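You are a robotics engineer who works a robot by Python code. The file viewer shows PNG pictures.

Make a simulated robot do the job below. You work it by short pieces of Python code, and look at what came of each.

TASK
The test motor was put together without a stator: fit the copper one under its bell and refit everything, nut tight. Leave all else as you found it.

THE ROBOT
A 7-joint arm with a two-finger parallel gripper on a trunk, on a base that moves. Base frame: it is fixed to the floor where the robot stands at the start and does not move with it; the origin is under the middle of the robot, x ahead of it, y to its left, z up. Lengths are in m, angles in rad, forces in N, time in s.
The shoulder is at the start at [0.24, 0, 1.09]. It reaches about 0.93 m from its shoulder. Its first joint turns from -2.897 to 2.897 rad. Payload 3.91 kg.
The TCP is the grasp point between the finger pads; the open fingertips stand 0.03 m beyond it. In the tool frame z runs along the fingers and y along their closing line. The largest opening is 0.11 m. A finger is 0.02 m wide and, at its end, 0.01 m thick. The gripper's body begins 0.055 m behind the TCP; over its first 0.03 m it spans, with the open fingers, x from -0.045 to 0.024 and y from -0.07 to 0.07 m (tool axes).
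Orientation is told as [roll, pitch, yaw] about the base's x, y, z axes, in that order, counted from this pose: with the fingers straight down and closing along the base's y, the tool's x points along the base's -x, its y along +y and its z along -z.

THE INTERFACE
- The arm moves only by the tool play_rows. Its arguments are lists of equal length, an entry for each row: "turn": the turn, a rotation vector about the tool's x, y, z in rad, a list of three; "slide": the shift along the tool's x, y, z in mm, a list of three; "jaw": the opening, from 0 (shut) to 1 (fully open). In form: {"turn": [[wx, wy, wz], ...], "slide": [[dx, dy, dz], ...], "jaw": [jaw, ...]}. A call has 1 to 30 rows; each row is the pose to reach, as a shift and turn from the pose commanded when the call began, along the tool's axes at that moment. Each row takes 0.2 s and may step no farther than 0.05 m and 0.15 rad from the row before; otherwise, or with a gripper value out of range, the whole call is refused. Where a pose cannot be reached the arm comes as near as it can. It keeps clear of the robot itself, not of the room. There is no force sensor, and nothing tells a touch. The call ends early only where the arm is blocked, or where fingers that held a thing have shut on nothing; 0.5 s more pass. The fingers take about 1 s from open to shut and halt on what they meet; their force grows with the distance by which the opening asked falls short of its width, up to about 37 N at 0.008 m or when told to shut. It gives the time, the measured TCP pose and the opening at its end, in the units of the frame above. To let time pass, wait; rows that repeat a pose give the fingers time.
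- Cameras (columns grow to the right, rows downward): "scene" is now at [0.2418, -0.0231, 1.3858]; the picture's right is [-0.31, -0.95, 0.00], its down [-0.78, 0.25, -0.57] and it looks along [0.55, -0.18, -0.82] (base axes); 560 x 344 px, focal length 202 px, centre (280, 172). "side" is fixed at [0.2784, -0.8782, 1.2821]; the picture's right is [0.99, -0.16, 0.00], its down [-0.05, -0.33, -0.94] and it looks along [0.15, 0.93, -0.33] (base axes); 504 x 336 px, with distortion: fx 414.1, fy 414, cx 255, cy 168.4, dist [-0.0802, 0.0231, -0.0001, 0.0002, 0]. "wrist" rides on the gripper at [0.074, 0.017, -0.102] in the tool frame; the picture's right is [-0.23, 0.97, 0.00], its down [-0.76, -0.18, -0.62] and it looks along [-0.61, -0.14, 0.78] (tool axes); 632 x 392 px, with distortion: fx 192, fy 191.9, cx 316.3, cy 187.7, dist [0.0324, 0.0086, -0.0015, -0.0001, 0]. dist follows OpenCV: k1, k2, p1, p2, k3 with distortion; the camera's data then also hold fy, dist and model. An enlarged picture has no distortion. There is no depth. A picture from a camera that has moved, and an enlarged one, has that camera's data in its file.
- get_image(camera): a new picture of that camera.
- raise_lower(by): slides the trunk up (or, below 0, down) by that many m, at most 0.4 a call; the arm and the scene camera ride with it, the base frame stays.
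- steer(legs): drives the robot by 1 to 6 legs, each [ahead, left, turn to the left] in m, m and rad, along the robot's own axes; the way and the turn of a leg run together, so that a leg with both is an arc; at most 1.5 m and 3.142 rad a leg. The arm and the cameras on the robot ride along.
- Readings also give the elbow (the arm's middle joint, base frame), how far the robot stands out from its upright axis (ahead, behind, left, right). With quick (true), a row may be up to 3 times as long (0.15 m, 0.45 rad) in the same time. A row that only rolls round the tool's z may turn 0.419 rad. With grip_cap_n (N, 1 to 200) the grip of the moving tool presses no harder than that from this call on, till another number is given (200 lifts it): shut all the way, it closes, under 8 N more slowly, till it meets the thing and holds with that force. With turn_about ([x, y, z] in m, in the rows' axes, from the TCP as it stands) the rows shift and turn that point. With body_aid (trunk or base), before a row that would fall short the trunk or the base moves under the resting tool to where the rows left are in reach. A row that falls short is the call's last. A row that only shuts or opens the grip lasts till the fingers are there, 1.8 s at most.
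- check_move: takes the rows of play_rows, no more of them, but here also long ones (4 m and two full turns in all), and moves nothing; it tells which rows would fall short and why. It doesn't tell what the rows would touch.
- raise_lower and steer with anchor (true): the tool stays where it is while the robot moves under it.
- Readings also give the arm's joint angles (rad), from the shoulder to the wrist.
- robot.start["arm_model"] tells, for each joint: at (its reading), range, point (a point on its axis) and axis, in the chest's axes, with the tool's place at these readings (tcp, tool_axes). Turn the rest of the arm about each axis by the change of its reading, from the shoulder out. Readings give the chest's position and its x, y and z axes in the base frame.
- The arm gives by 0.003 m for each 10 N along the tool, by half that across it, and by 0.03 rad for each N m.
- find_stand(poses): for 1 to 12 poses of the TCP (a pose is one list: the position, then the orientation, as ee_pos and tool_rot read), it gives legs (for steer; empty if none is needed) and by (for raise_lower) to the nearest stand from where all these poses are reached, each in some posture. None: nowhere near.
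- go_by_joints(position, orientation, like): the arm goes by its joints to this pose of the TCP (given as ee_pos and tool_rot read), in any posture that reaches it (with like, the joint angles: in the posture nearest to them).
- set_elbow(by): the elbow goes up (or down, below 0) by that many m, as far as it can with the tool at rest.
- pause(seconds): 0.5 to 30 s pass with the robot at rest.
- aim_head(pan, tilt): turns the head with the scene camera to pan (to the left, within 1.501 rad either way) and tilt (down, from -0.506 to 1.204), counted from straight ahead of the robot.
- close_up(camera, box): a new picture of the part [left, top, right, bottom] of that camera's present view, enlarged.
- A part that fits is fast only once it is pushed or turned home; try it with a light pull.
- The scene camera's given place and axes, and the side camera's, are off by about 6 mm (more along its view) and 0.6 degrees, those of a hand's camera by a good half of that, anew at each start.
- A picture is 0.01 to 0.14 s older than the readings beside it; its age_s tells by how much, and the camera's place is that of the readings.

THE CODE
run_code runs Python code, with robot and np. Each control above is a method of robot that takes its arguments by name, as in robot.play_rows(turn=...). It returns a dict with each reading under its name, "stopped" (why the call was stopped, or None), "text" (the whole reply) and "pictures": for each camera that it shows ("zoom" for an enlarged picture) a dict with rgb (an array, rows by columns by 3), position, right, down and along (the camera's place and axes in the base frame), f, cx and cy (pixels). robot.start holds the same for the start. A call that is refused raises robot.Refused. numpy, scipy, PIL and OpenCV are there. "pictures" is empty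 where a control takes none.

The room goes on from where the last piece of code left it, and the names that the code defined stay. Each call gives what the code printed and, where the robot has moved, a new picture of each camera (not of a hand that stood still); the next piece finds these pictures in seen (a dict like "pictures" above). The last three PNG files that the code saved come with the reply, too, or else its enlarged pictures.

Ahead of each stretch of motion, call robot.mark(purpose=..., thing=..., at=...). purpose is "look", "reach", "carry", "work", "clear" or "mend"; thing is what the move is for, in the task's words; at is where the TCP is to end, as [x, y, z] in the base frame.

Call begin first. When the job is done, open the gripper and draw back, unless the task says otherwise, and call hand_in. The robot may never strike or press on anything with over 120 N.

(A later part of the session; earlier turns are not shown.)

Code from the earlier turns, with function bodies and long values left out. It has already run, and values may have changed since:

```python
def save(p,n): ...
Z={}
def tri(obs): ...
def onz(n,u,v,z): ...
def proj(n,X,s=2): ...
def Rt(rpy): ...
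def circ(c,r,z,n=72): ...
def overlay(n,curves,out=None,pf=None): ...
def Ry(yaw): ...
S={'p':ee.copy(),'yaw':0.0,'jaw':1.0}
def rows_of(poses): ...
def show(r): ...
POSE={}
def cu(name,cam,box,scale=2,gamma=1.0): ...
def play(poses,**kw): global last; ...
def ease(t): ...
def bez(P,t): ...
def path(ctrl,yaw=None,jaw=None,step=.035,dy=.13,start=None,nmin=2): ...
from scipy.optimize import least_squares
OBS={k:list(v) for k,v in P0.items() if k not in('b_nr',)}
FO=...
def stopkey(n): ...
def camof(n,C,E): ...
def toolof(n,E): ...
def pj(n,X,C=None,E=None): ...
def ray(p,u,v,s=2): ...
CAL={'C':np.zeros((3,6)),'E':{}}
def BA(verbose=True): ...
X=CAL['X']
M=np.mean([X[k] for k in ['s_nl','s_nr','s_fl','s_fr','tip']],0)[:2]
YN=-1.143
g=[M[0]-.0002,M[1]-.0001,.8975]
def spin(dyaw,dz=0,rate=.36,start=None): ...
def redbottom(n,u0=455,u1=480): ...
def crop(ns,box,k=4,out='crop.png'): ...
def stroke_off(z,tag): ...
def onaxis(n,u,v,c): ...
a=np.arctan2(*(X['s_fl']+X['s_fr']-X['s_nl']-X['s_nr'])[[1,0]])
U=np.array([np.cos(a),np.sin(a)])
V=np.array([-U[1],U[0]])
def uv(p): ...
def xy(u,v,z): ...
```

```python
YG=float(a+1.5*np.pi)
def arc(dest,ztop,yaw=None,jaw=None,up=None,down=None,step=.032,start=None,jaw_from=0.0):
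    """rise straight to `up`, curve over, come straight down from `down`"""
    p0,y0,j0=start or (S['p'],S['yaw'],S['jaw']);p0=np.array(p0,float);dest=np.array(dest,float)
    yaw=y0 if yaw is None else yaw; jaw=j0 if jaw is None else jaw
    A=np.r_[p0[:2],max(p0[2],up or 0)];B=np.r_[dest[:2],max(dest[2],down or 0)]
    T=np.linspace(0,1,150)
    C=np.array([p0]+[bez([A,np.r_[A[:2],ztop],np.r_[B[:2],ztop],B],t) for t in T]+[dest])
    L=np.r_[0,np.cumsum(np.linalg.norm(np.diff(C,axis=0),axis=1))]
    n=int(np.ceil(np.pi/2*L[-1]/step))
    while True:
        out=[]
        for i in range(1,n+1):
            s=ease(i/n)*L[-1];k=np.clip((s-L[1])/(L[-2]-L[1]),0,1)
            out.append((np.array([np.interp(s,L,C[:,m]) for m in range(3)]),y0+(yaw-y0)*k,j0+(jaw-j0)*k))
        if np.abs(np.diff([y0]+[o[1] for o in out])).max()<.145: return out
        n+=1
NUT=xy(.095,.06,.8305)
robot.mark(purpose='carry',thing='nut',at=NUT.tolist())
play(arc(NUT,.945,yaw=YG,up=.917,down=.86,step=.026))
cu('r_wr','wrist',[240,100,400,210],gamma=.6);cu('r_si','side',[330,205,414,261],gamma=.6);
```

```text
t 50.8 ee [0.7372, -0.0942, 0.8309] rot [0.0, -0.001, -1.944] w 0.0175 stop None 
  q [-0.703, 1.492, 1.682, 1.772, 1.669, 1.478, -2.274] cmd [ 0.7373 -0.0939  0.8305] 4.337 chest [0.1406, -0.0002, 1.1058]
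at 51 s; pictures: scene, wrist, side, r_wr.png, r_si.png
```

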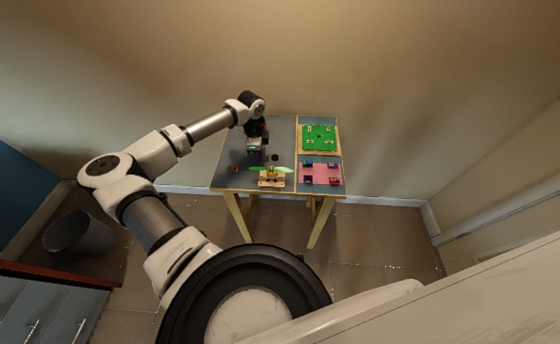

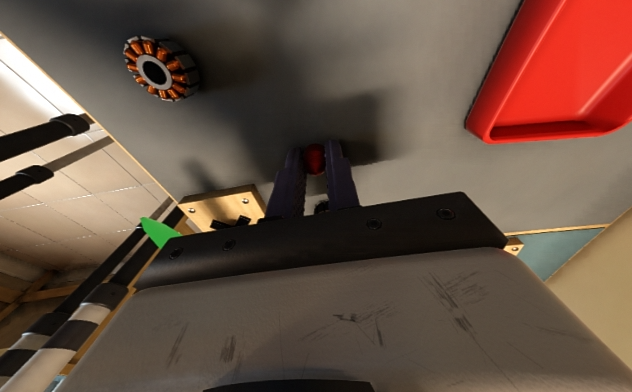

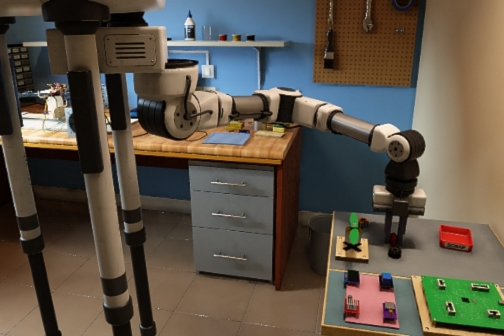

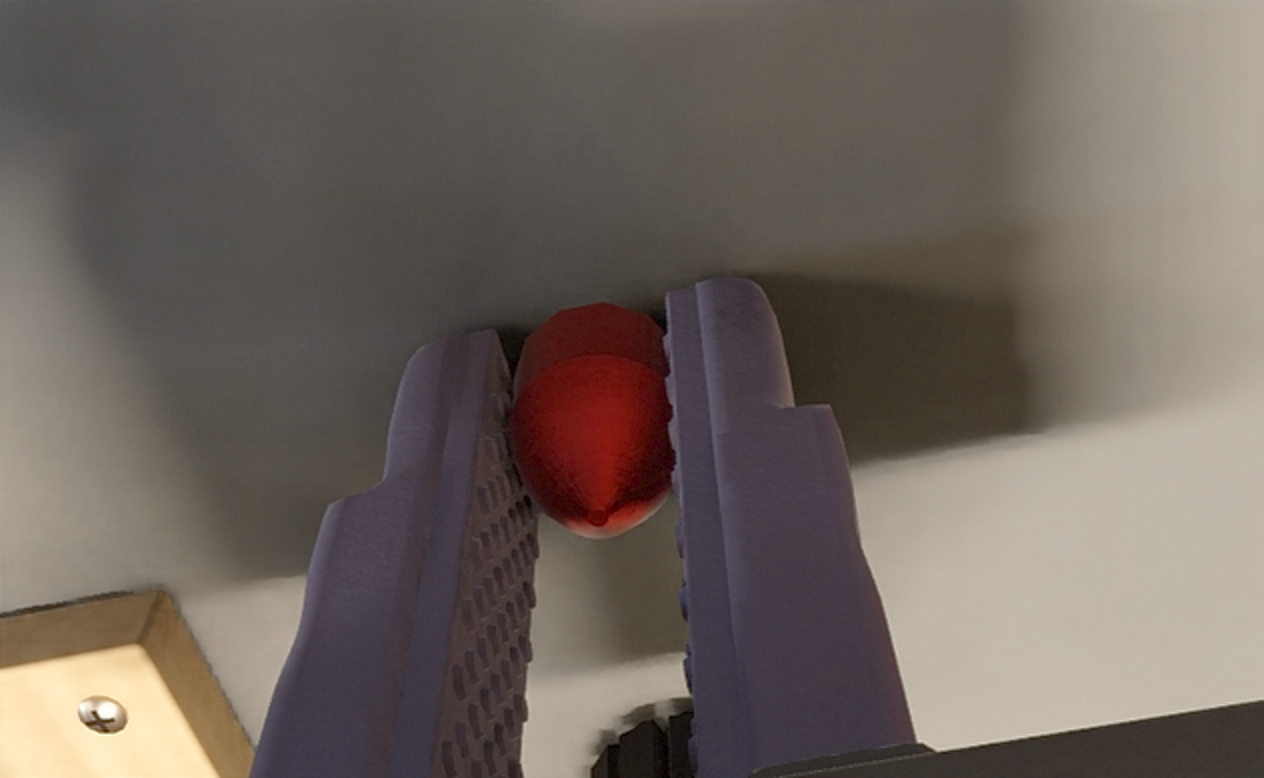

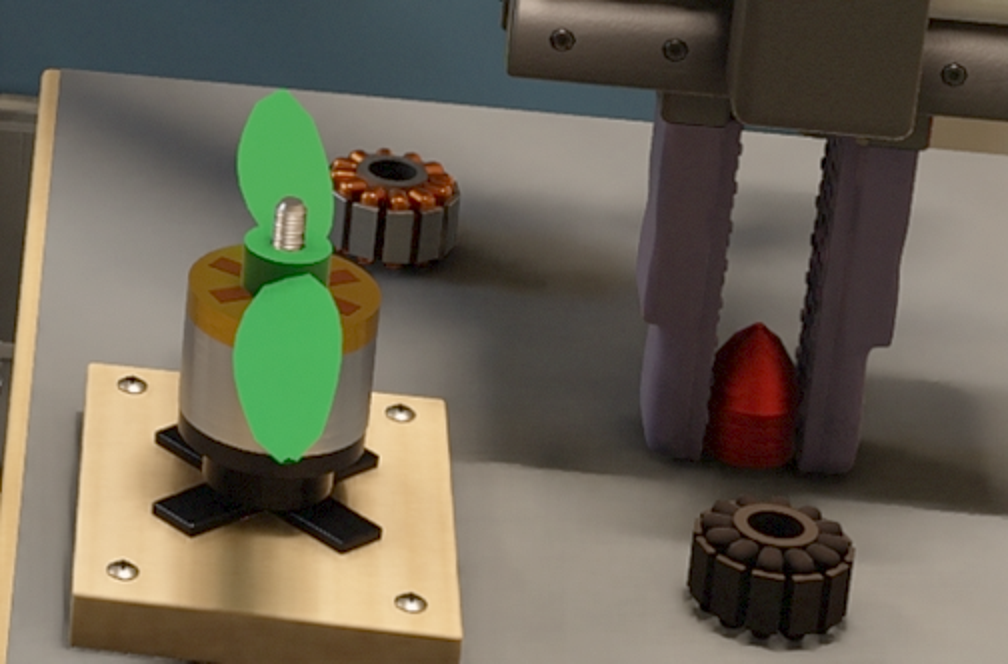

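```python
import inspect
OBS['s_fl'].append(('r_wr',99,719));OBS['c_fl'].append(('r_wr',140,644))
FO+=[('q_wr',498,330,1,-1),('q_wr',666,291,1,1)]
OBS['blk'].append(('q_wr',1236,234))
def BA(verbose=True):
    names=list(OBS);X0=np.array([tri(OBS[k])[0] for k in names])
    keys=sorted({stopkey(o[0]) for v in OBS.values() for o in v}|{stopkey(o[0]) for o in FO});K=len(keys)
    def un(x):
        C=x[:18].reshape(3,6);g=x[18:21];E=x[21:21+6*K].reshape(-1,6);W=x[21+6*K:21+7*K];X=X0+x[21+7*K:].reshape(-1,3)
        return C,g,dict(zip(keys,E)),dict(zip(keys,W)),X
    def res(x):
        C,g,E,W,X=un(x);r=[]
        for k,Xk in zip(names,X):
            for n,u,v in OBS[k]: r+=list((pj(n,Xk,C,E)-[u,v])/1.5)
        for n,u,v,sx,sy in FO:
            t,R=toolof(n,E);Xf=t+R@np.array([sx*(.01+g[0]),sy*(POSE[n]['w']/2+g[1]+W[stopkey(n)]),.03+g[2]])
            r+=list((pj(n,Xf,C,E)-[u,v])/3)
        r+=list((C/np.array([[.006]*3+[.01]*3]*2+[[.0035]*3+[.006]*3])).ravel())+list(g/np.array([.001,.001,.0005]))
        for e in E.values(): r+=list(e/np.array([.0004,.0004,.0008]+[.002]*3))
        r+=[w/.0003 for w in W.values()]
        return np.array(r)
    s=least_squares(res,np.zeros(21+7*K+X0.size),x_scale=1e-3,loss='soft_l1',f_scale=1.5,max_nfev=20)
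    C,g,E,W,X=un(s.x);CAL.update(C=C,g=g,E=E,X=dict(zip(names,X)))
    print('rms',np.sqrt(np.mean(s.fun**2)),'max',abs(s.fun).max());print(C*1000,g*1000)
    for k,e in E.items():
        n=[n for n in POSE if stopkey(n)==k][0]
        print(n,np.array(k),(e*1000).round(2),round(W[k]*1000,2),'true-cmd',((POSE[n]['ee']+e[:3]-POSE[n]['cmd'])*1000).round(2))
    for k,x in zip(names,X): print(k,x)
    lab=[(k,o[0]) for k in names for o in OBS[k]]+[(o[0],o[3:]) for o in FO]
    print([(l,s.fun[2*i:2*i+2].round(1)) for i,l in enumerate(lab) if abs(s.fun[2*i:2*i+2]).max()>2])
BA()
X=CAL['X'];print(np.mean([X[k] for k in ['s_nl','s_nr','s_fl','s_fr','tip']],0)[:2])
print('nut tip',tri([('r_si',760,323),('r_wr',597,517)]),'shaft top',onaxis('r_si',291,199,M),'hub top',onaxis('r_si',288,244,M))
```

```text
rms 0.9469456537019365 max 4.148486441690541
[[ 0.9157 -0.239   6.773   6.7299 -5.0217  1.4626]
 [ 5.7069  0.5635 -0.8531  2.7078  0.7459 -1.087 ]
 [ 1.5496  2.7883 -2.5087 -4.8136 -2.4447 -0.5612]] [-0.2803  0.7833  0.0289]
a_sc [ 0.4882 -0.3346  1.0998 -0.001   0.      0.001 ] [ 0.16 -0.    0.01  1.02 -1.54 -1.6 ] 0.19 true-cmd [ 0.16 -0.    0.01]
h_wr [ 0.6213 -0.1153  0.9337 -0.002   0.001  -0.901 ] [-0.64  0.02  0.73 -0.53  2.28 -0.88] -0.05 true-cmd [-0.34  0.22 -0.57]
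q_wr [ 0.626  -0.1156  0.9031 -0.001  -0.001  -1.681 ] [ 0.56  0.41 -0.26  0.8  -0.75  1.16] -0.06 true-cmd [-0.12 -0.11 -1.76]
j_wr [ 0.6265 -0.1152  0.8975  0.001   0.      0.692 ] [-0.16 -0.88 -0.11 -1.21 -0.01 -0.61] -0.0 true-cmd [-0.35 -1.   -0.51]
i_wr [ 0.6268 -0.1151  0.8975 -0.005   0.002  -1.141 ] [-0.07  0.07  0.3  -0.51  0.08  0.16] 0.0 true-cmd [0.05 0.05 0.3 ]
r_wr [ 0.7372 -0.0942  0.8309  0.     -0.001  -1.944 ] [ 0.07  0.09 -0.52  0.06 -0.26  0.04] -0.0 true-cmd [ 0.01 -0.17 -0.12]
tip [ 0.626  -0.1145  0.8928]
s_nl [ 0.615  -0.0714  0.8137]
s_nr [ 0.5885 -0.1384  0.8137]
s_fl [ 0.6636 -0.0907  0.8138]
c_nl [ 0.6101 -0.0601  0.8119]
c_nr [ 0.5772 -0.1436  0.8109]
pl [ 0.6533 -0.0437  0.8619]
pr [ 0.5981 -0.1854  0.8613]
cop [0.6999 0.0008 0.8186]
blk [ 0.711  -0.1508  0.8183]
s_fr [ 0.6373 -0.1576  0.8139]
c_fl [ 0.6749 -0.0857  0.812 ]
c_fr [ 0.642  -0.1688  0.8117]
[(('s_fl', 'a_sc'), array([-0.1, -2. ])), (('s_fl', 'h2_wr'), array([-2.8, -1.9])), (('c_nr', 'g2_wr'), array([2.1, 2.8])), (('pl', 'h_wr'), array([-1.1, -2.4])), (('g1_wr', (1, -1)), array([4. , 0.7])), (('g1_wr', (-1, -1)), array([3.1, 0.2])), (('h2_wr', (1, -1)), array([-3.5, -0.1])), (('h2_wr', (-1, -1)), array([-2.9,  1.7])), (('h2_wr', (1, 1)), array([-4.1,  0.4])), (('q_wr', (1, -1)), array([ 1.4, -2. ])), (('q_wr', (1, 1)), array([ 2.1, -1.3]))]
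[ 0.6261 -0.1145]
nut tip (array([ 0.7363, -0.0925,  0.8279]), [np.float64(0.2), np.float64(0.2)]) shaft top [ 0.6258 -0.1145  0.8747] hub top [ 0.626  -0.1146  0.8653]
at 51 s; pictures: none, as the robot has not moved
```

```python
MV=np.mean([X[k] for k in ['s_nl','s_nr','s_fl','s_fr','tip']],0)[:2]   # axis in the cameras' fit
MC=np.array([.6264,-.1151])   # axis as commanded
robot.mark(purpose='clear',thing='nut',at=NUT.tolist())
play([(S['p'],YG,.3)])
cu('s0_wr','wrist',[240,100,400,210],gamma=.6)
PG=np.r_[MC,.8872]
robot.mark(purpose='reach',thing='propeller',at=PG.tolist())
play(arc(PG,.94,up=.868,down=.91,step=.028))
cu('s_wr','wrist',[240,100,400,210],gamma=.6);cu('s_si','side',[330,205,414,261],gamma=.6);
```

```text
t 51.3 ee [0.7372, -0.0942, 0.8308] rot [0.0, -0.001, -1.944] w 0.0335 stop None 
  q [-0.703, 1.494, 1.682, 1.772, 1.669, 1.478, -2.274] cmd [ 0.7373 -0.0939  0.8305] 4.337 chest [0.1407, -0.0002, 1.1057]
t 54.2 ee [0.6261, -0.1154, 0.8864] rot [0.0, -0.002, -1.944] w 0.0335 stop None 
  q [-0.785, 1.592, 1.599, 2.155, 1.566, 1.538, -2.566] cmd [ 0.6264 -0.1151  0.8872] 4.337 chest [0.1393, 0.0004, 1.0978]
at 54 s; pictures: scene, wrist, side, s0_wr.png, s_wr.png, s_si.png
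```

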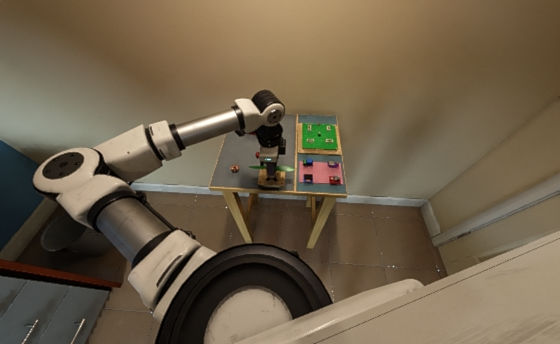

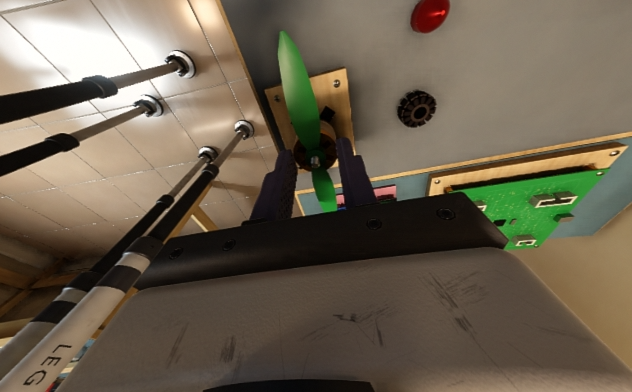

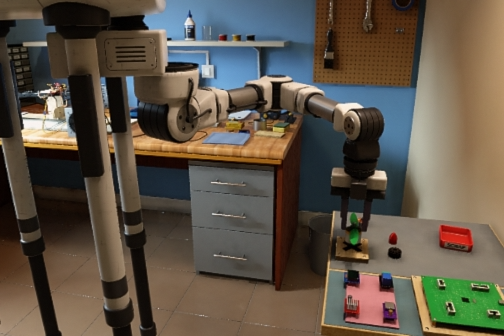

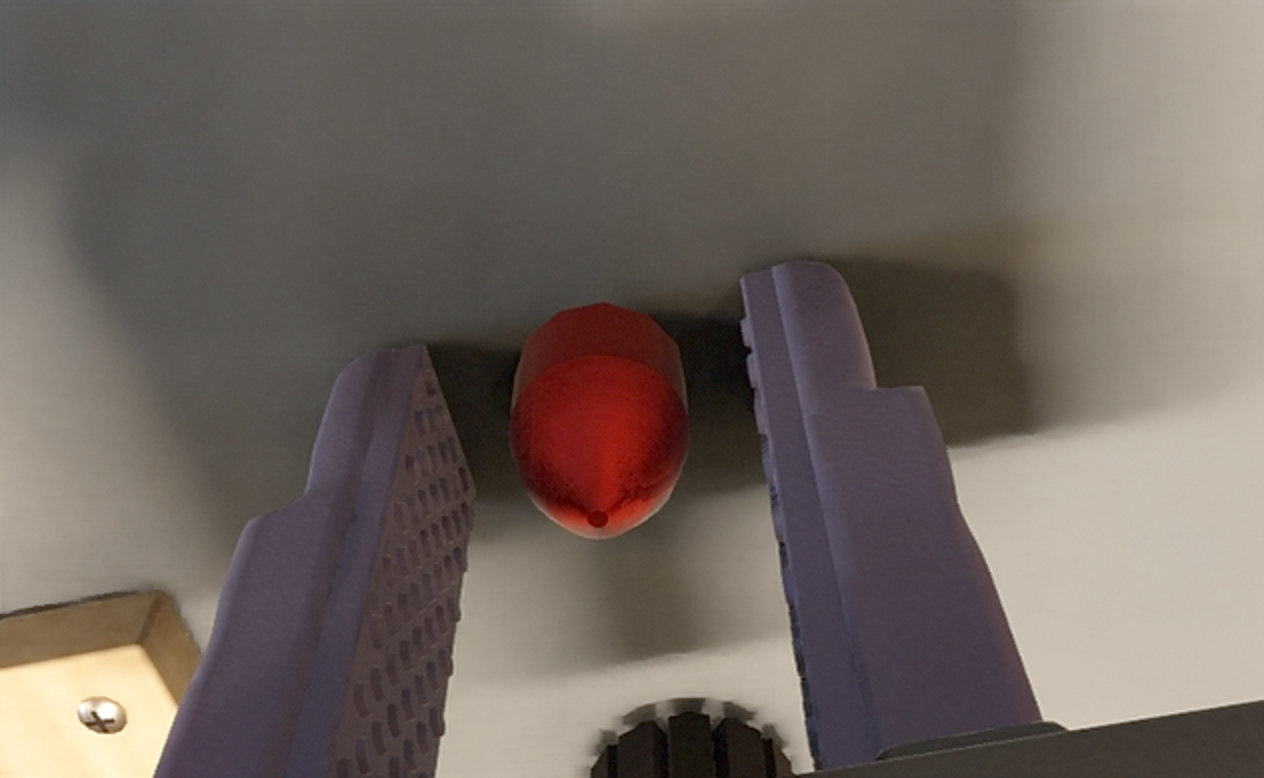

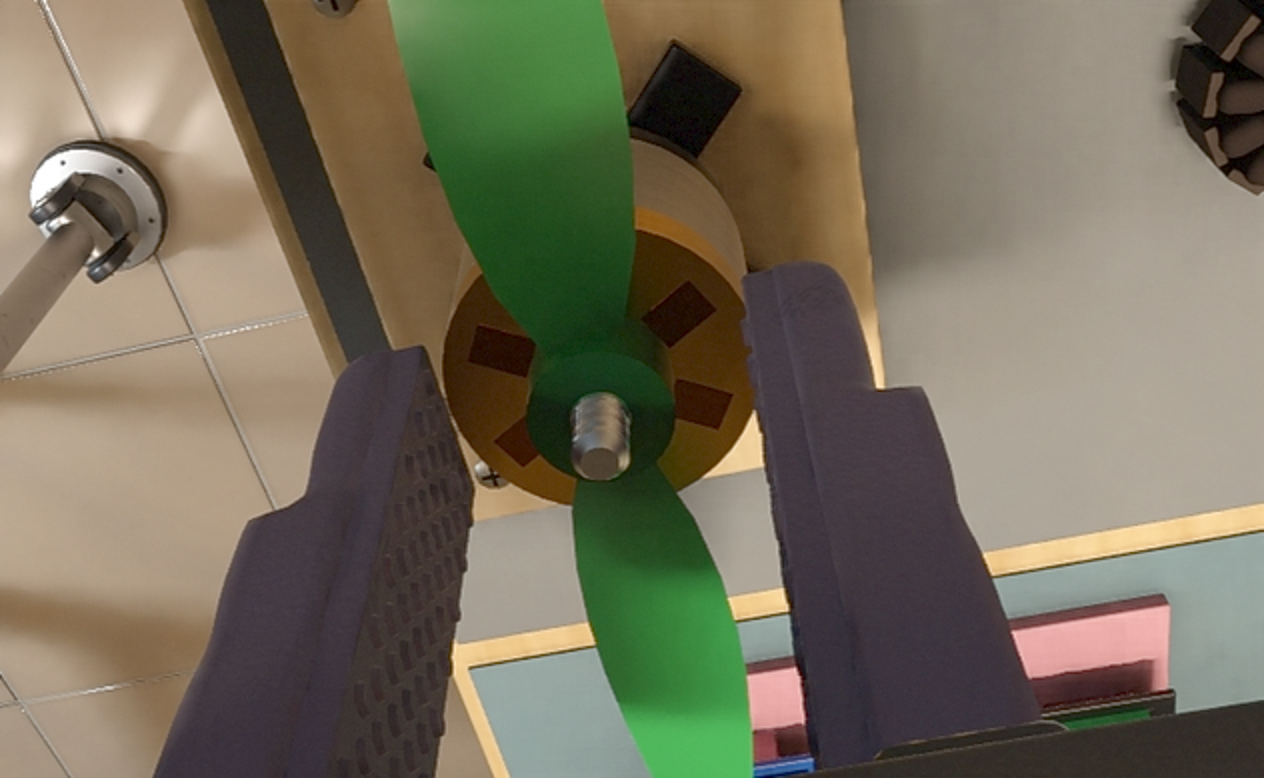

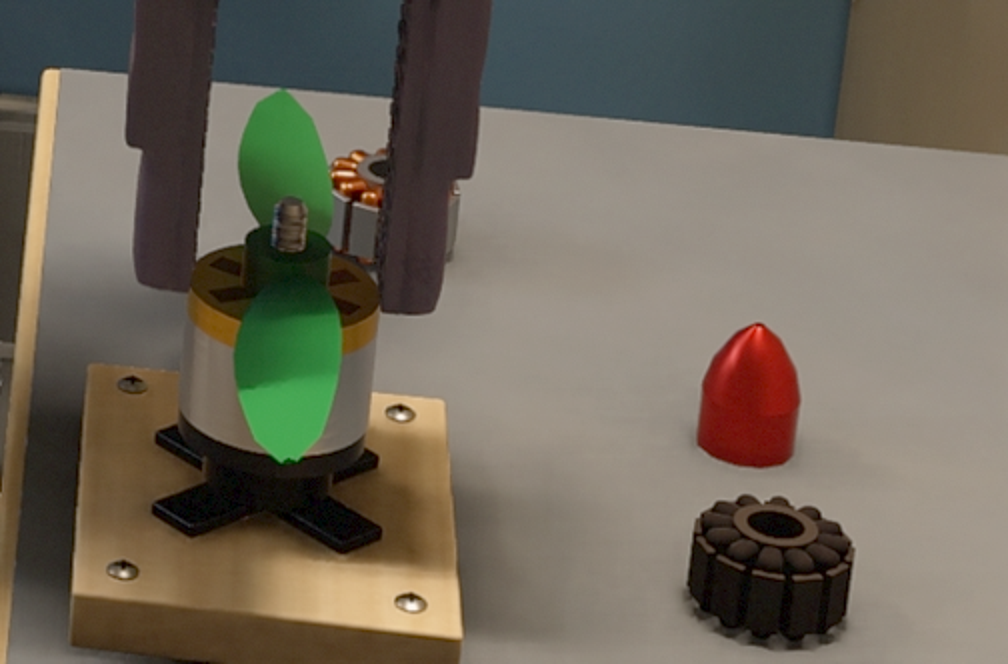

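```python
print(onaxis('s_si',188,290,MV-.01*V-.0175*U),onaxis('s_si',382,312,MV-.01*V+.0175*U))
print('shaft',tri([('s_si',291,201),('s_wr',600,463)]),'hub',tri([('s_si',288,243),('s_wr',601,417)]))
cs=[circ(MV,.0177,.856),circ(MV,.008,.866),circ(MV,.0177,.829),circ(MV,.002,.875)]
for n in ['s_wr','s_si']: overlay(n,cs,pf=pj)
```

```text
[ 0.6058 -0.1173  0.8587] [ 0.6387 -0.1302  0.8582]
shaft (array([ 0.6257, -0.1153,  0.8747]), [np.float64(0.2), np.float64(0.2)]) hub (array([ 0.6258, -0.1152,  0.8658]), [np.float64(0.1), np.float64(0.1)])
at 54 s; pictures: o_s_wr.png, o_s_si.png
```

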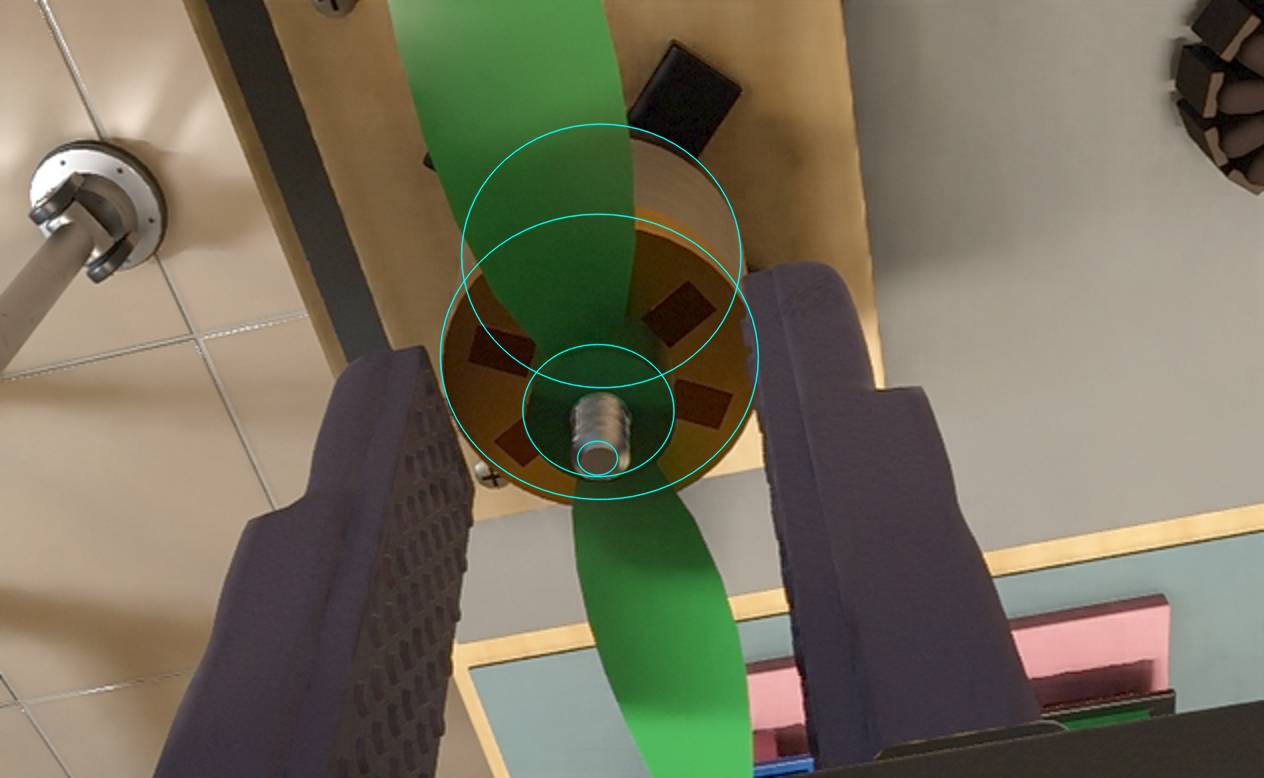

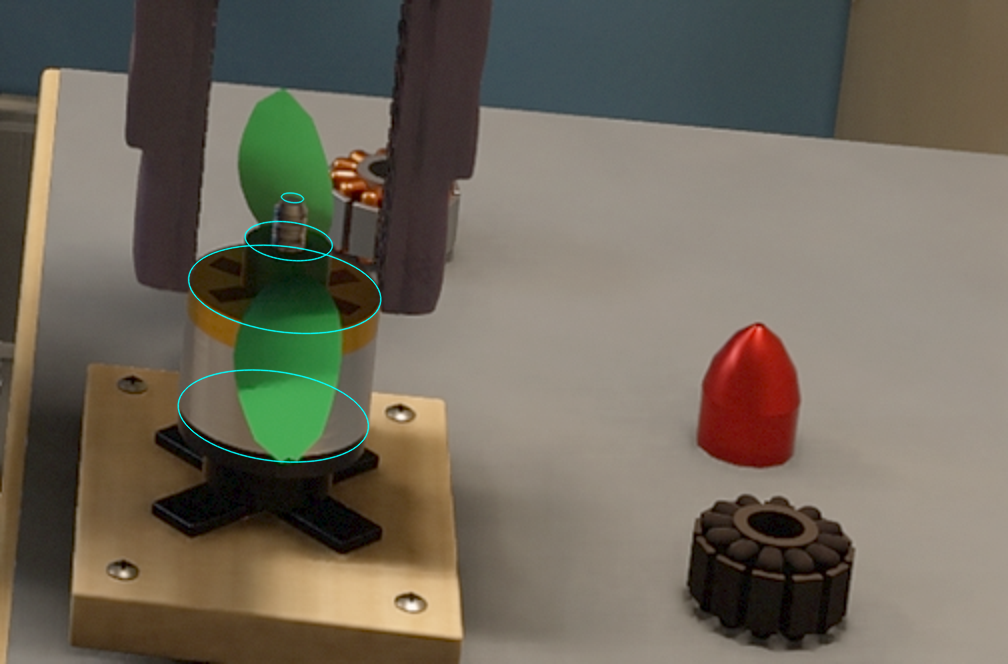

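```python
robot.mark(purpose='reach',thing='propeller',at=PG.tolist())
r=play([(S['p'],YG,0)])
cu('t0_wr','wrist',[240,100,400,210],gamma=.6);cu('t0_si','side',[330,205,414,261],gamma=.6)
assert .012<r['width']<.018
PROP=xy(.157,.02,.8319)
robot.mark(purpose='carry',thing='propeller',at=PROP.tolist())
play(arc(PROP,.94,up=.915,down=.865,step=.026))
cu('t_wr','wrist',[240,100,400,210],gamma=.6);cu('t_si','side',[330,200,450,280],gamma=.6);
```

```text
t 55.0 ee [0.6261, -0.1155, 0.8864] rot [0.0, -0.002, -1.944] w 0.0145 stop None 
  q [-0.785, 1.592, 1.599, 2.155, 1.566, 1.538, -2.566] cmd [ 0.6264 -0.1151  0.8872] 4.337 chest [0.1393, 0.0004, 1.0978]
t 58.5 ee [0.7787, -0.1535, 0.8323] rot [0.0, -0.002, -1.944] w 0.0145 stop None 
  q [-0.496, 1.518, 1.669, 1.546, 1.62, 1.471, -2.253] cmd [ 0.7803 -0.1539  0.8319] 4.337 chest [0.1411, 0.0002, 1.0977]
at 59 s; pictures: scene, wrist, side, t0_si.png, t_wr.png, t_si.png
```

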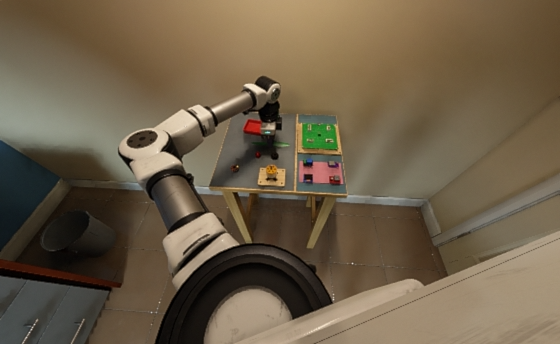

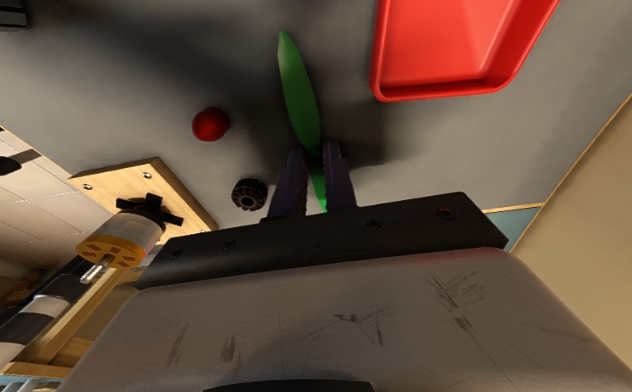

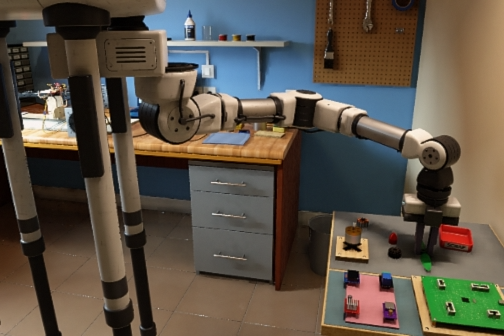

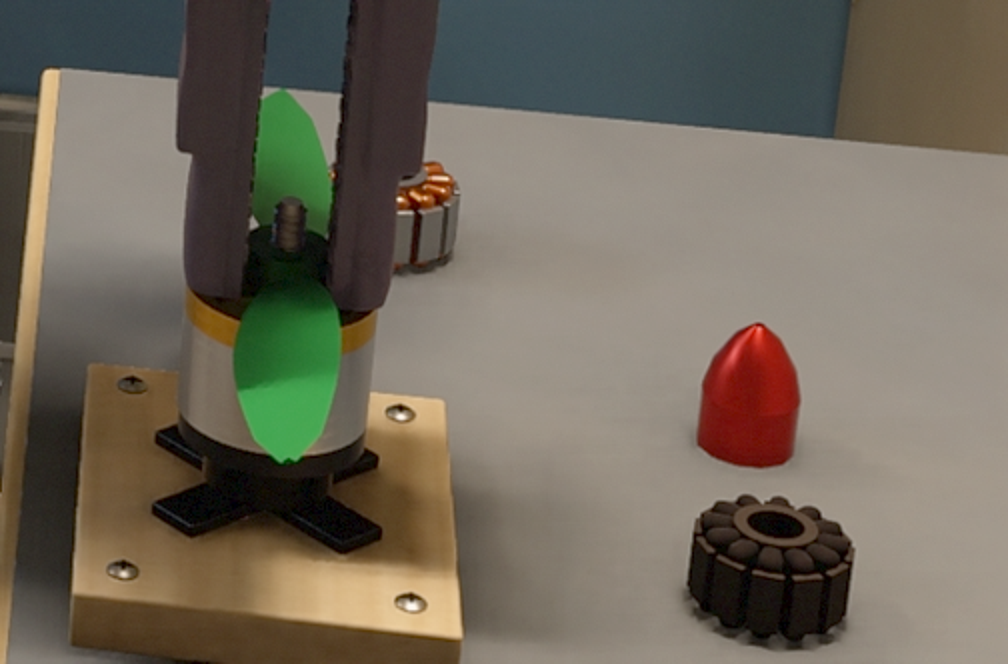

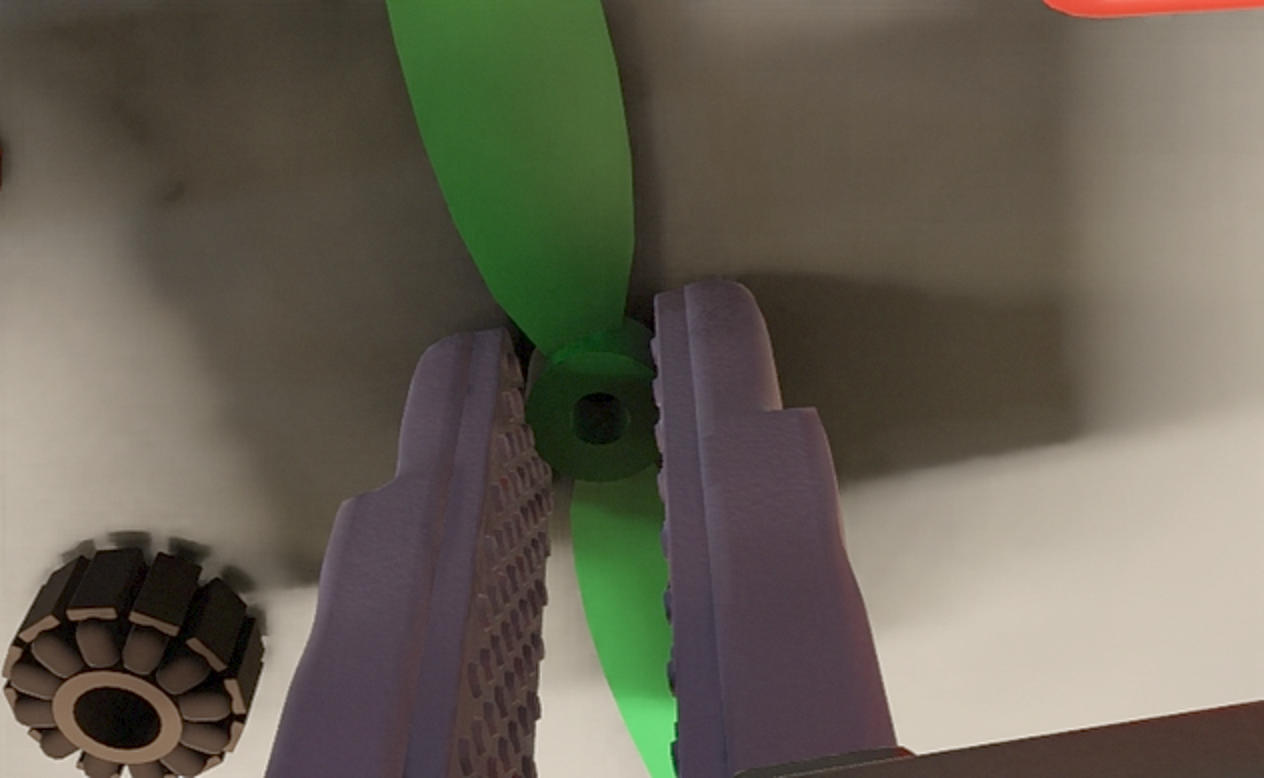

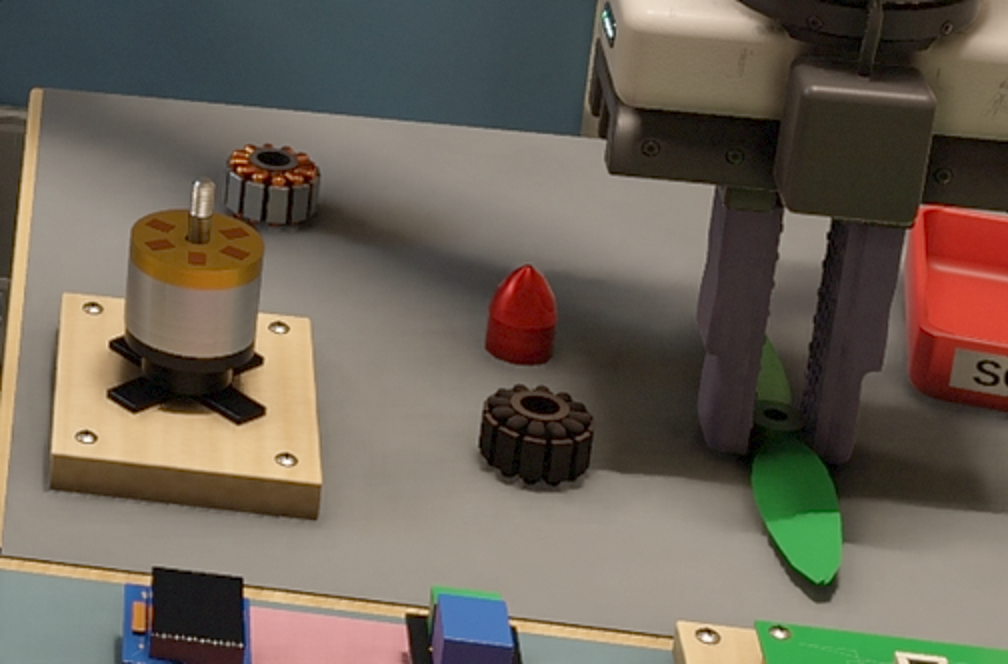

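```python
robot.mark(purpose='clear',thing='propeller',at=PROP.tolist())
play([(S['p'],YG,.28)])
cu('u0_wr','wrist',[240,100,400,210],gamma=.6);cu('u0_si','side',[315,205,399,261],gamma=.6)
BG=np.r_[MC,.8635]
robot.mark(purpose='reach',thing='bell',at=BG.tolist())
play(arc(BG,.945,up=.85,down=.908,jaw=.48,step=.03))
cu('u_wr','wrist',[240,100,400,210],gamma=.6);cu('u_si','side',[330,200,450,280],gamma=.6);
```

```text
t 59.3 ee [0.7787, -0.1535, 0.8323] rot [0.0, -0.002, -1.944] w 0.0308 stop None 
  q [-0.496, 1.518, 1.669, 1.546, 1.62, 1.471, -2.253] cmd [ 0.7803 -0.1539  0.8319] 4.337 chest [0.1411, 0.0002, 1.0977]
t 62.8 ee [0.6252, -0.1151, 0.8646] rot [0.0, 0.001, -1.944] w 0.0528 stop None 
  q [-0.784, 1.578, 1.655, 2.154, 1.611, 1.499, -2.567] cmd [ 0.6264 -0.1151  0.8635] 4.337 chest [0.1411, 0.0002, 1.098]
at 63 s; pictures: scene, wrist, side, u0_si.png, u_wr.png, u_si.png
```

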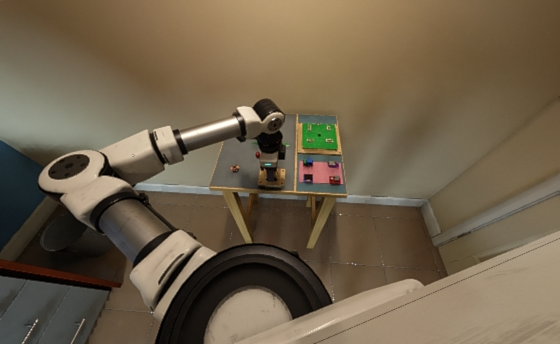

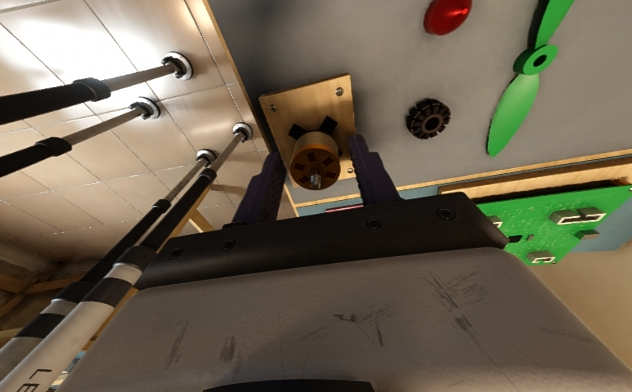

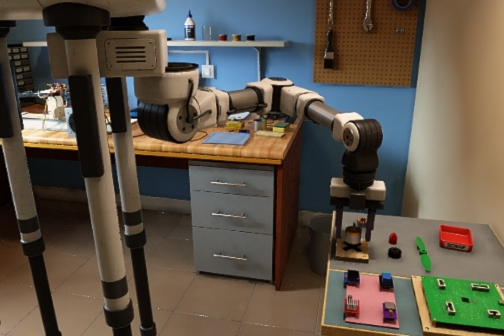

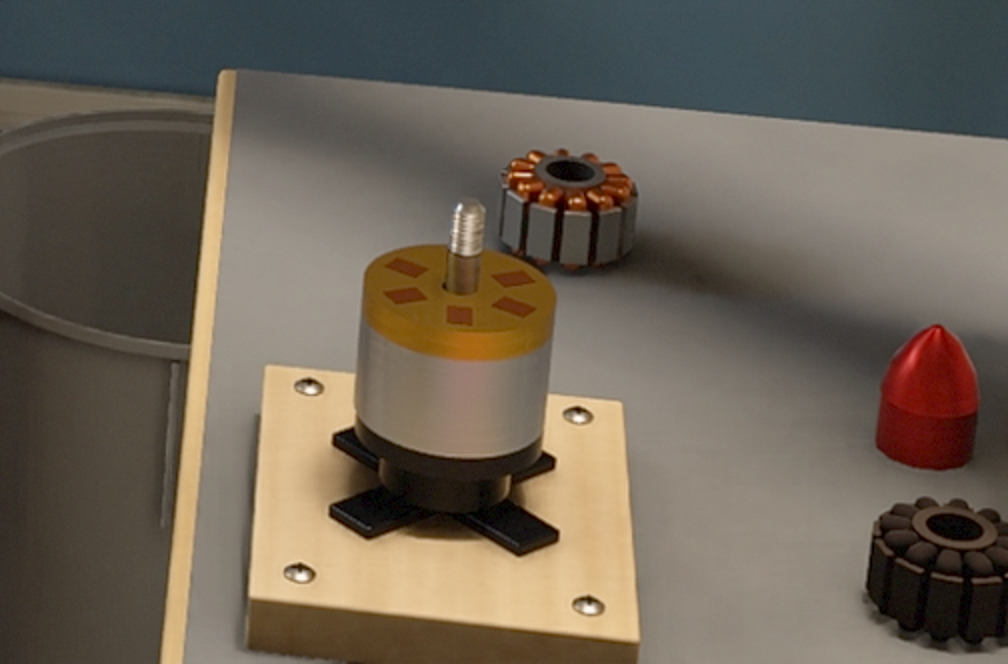

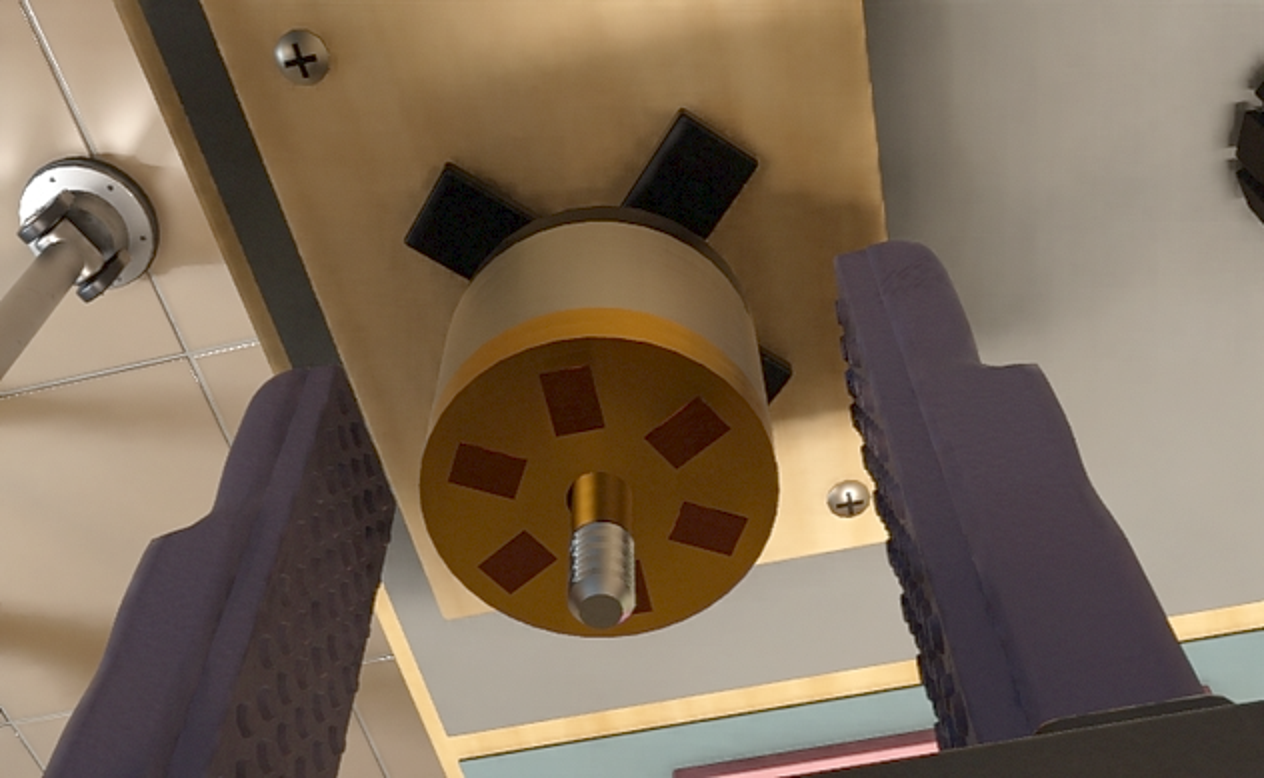

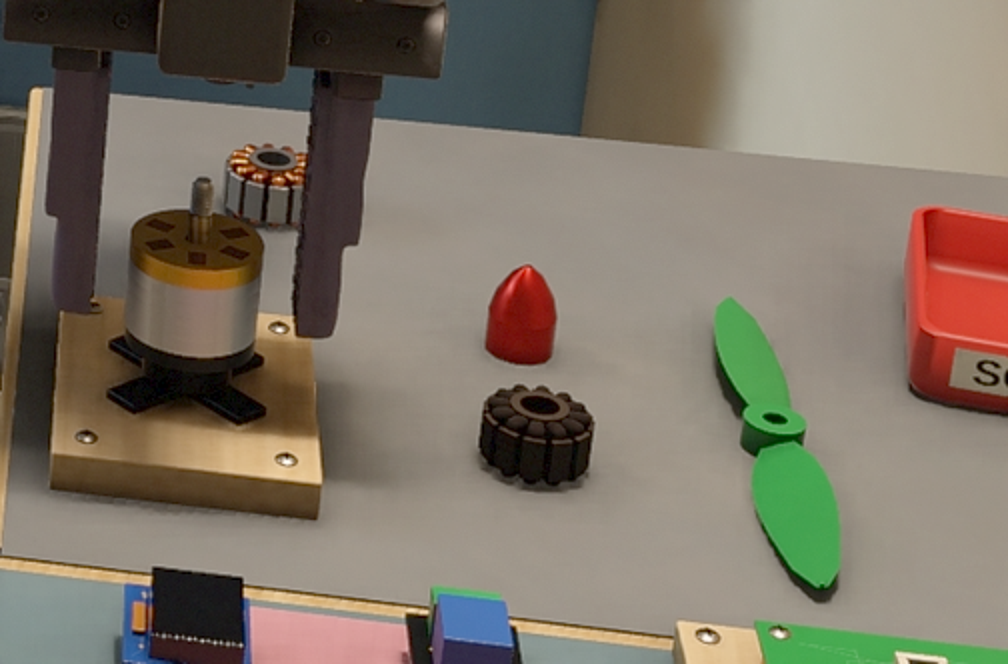

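```python
OBS['s_nl'].append(('u_wr',300,61));OBS['s_fr'].append(('u_wr',850,504));OBS['c_nr'].append(('u_wr',443,620))
OBS['shaft']=[('u_wr',602,611),('u0_si',469,201),('s_wr',600,463)];OBS['s_nr'].append(('s_wr',491,478))
robot.mark(purpose='reach',thing='bell',at=BG.tolist())
r=play([(S['p'],YG,0)])
cu('v0_wr','wrist',[240,100,400,210],gamma=.6)
assert .03<r['width']<.038
robot.mark(purpose='work',thing='bell',at=(BG+[0,0,.058]).tolist())
play(path([BG+[0,0,.058]],step=.014))
cu('v_wr','wrist',[240,70,400,210],gamma=.6);cu('v_si','side',[315,195,410,258],gamma=.6);
```

```text
t 63.7 ee [0.6252, -0.1151, 0.8646] rot [0.002, 0.001, -1.944] w 0.0345 stop None 
  q [-0.785, 1.578, 1.655, 2.154, 1.611, 1.499, -2.567] cmd [ 0.6264 -0.1151  0.8635] 4.337 chest [0.1411, 0.0002, 1.098]
t 65.6 ee [0.6243, -0.1147, 0.9219] rot [0.002, 0.001, -1.944] w 0.0345 stop None 
  q [-0.791, 1.649, 1.534, 2.154, 1.485, 1.56, -2.562] cmd [ 0.6264 -0.1151  0.9215] 4.337 chest [0.1411, 0.0002, 1.0979]
at 66 s; pictures: scene, wrist, side, v0_wr.png, v_wr.png, v_si.png
```

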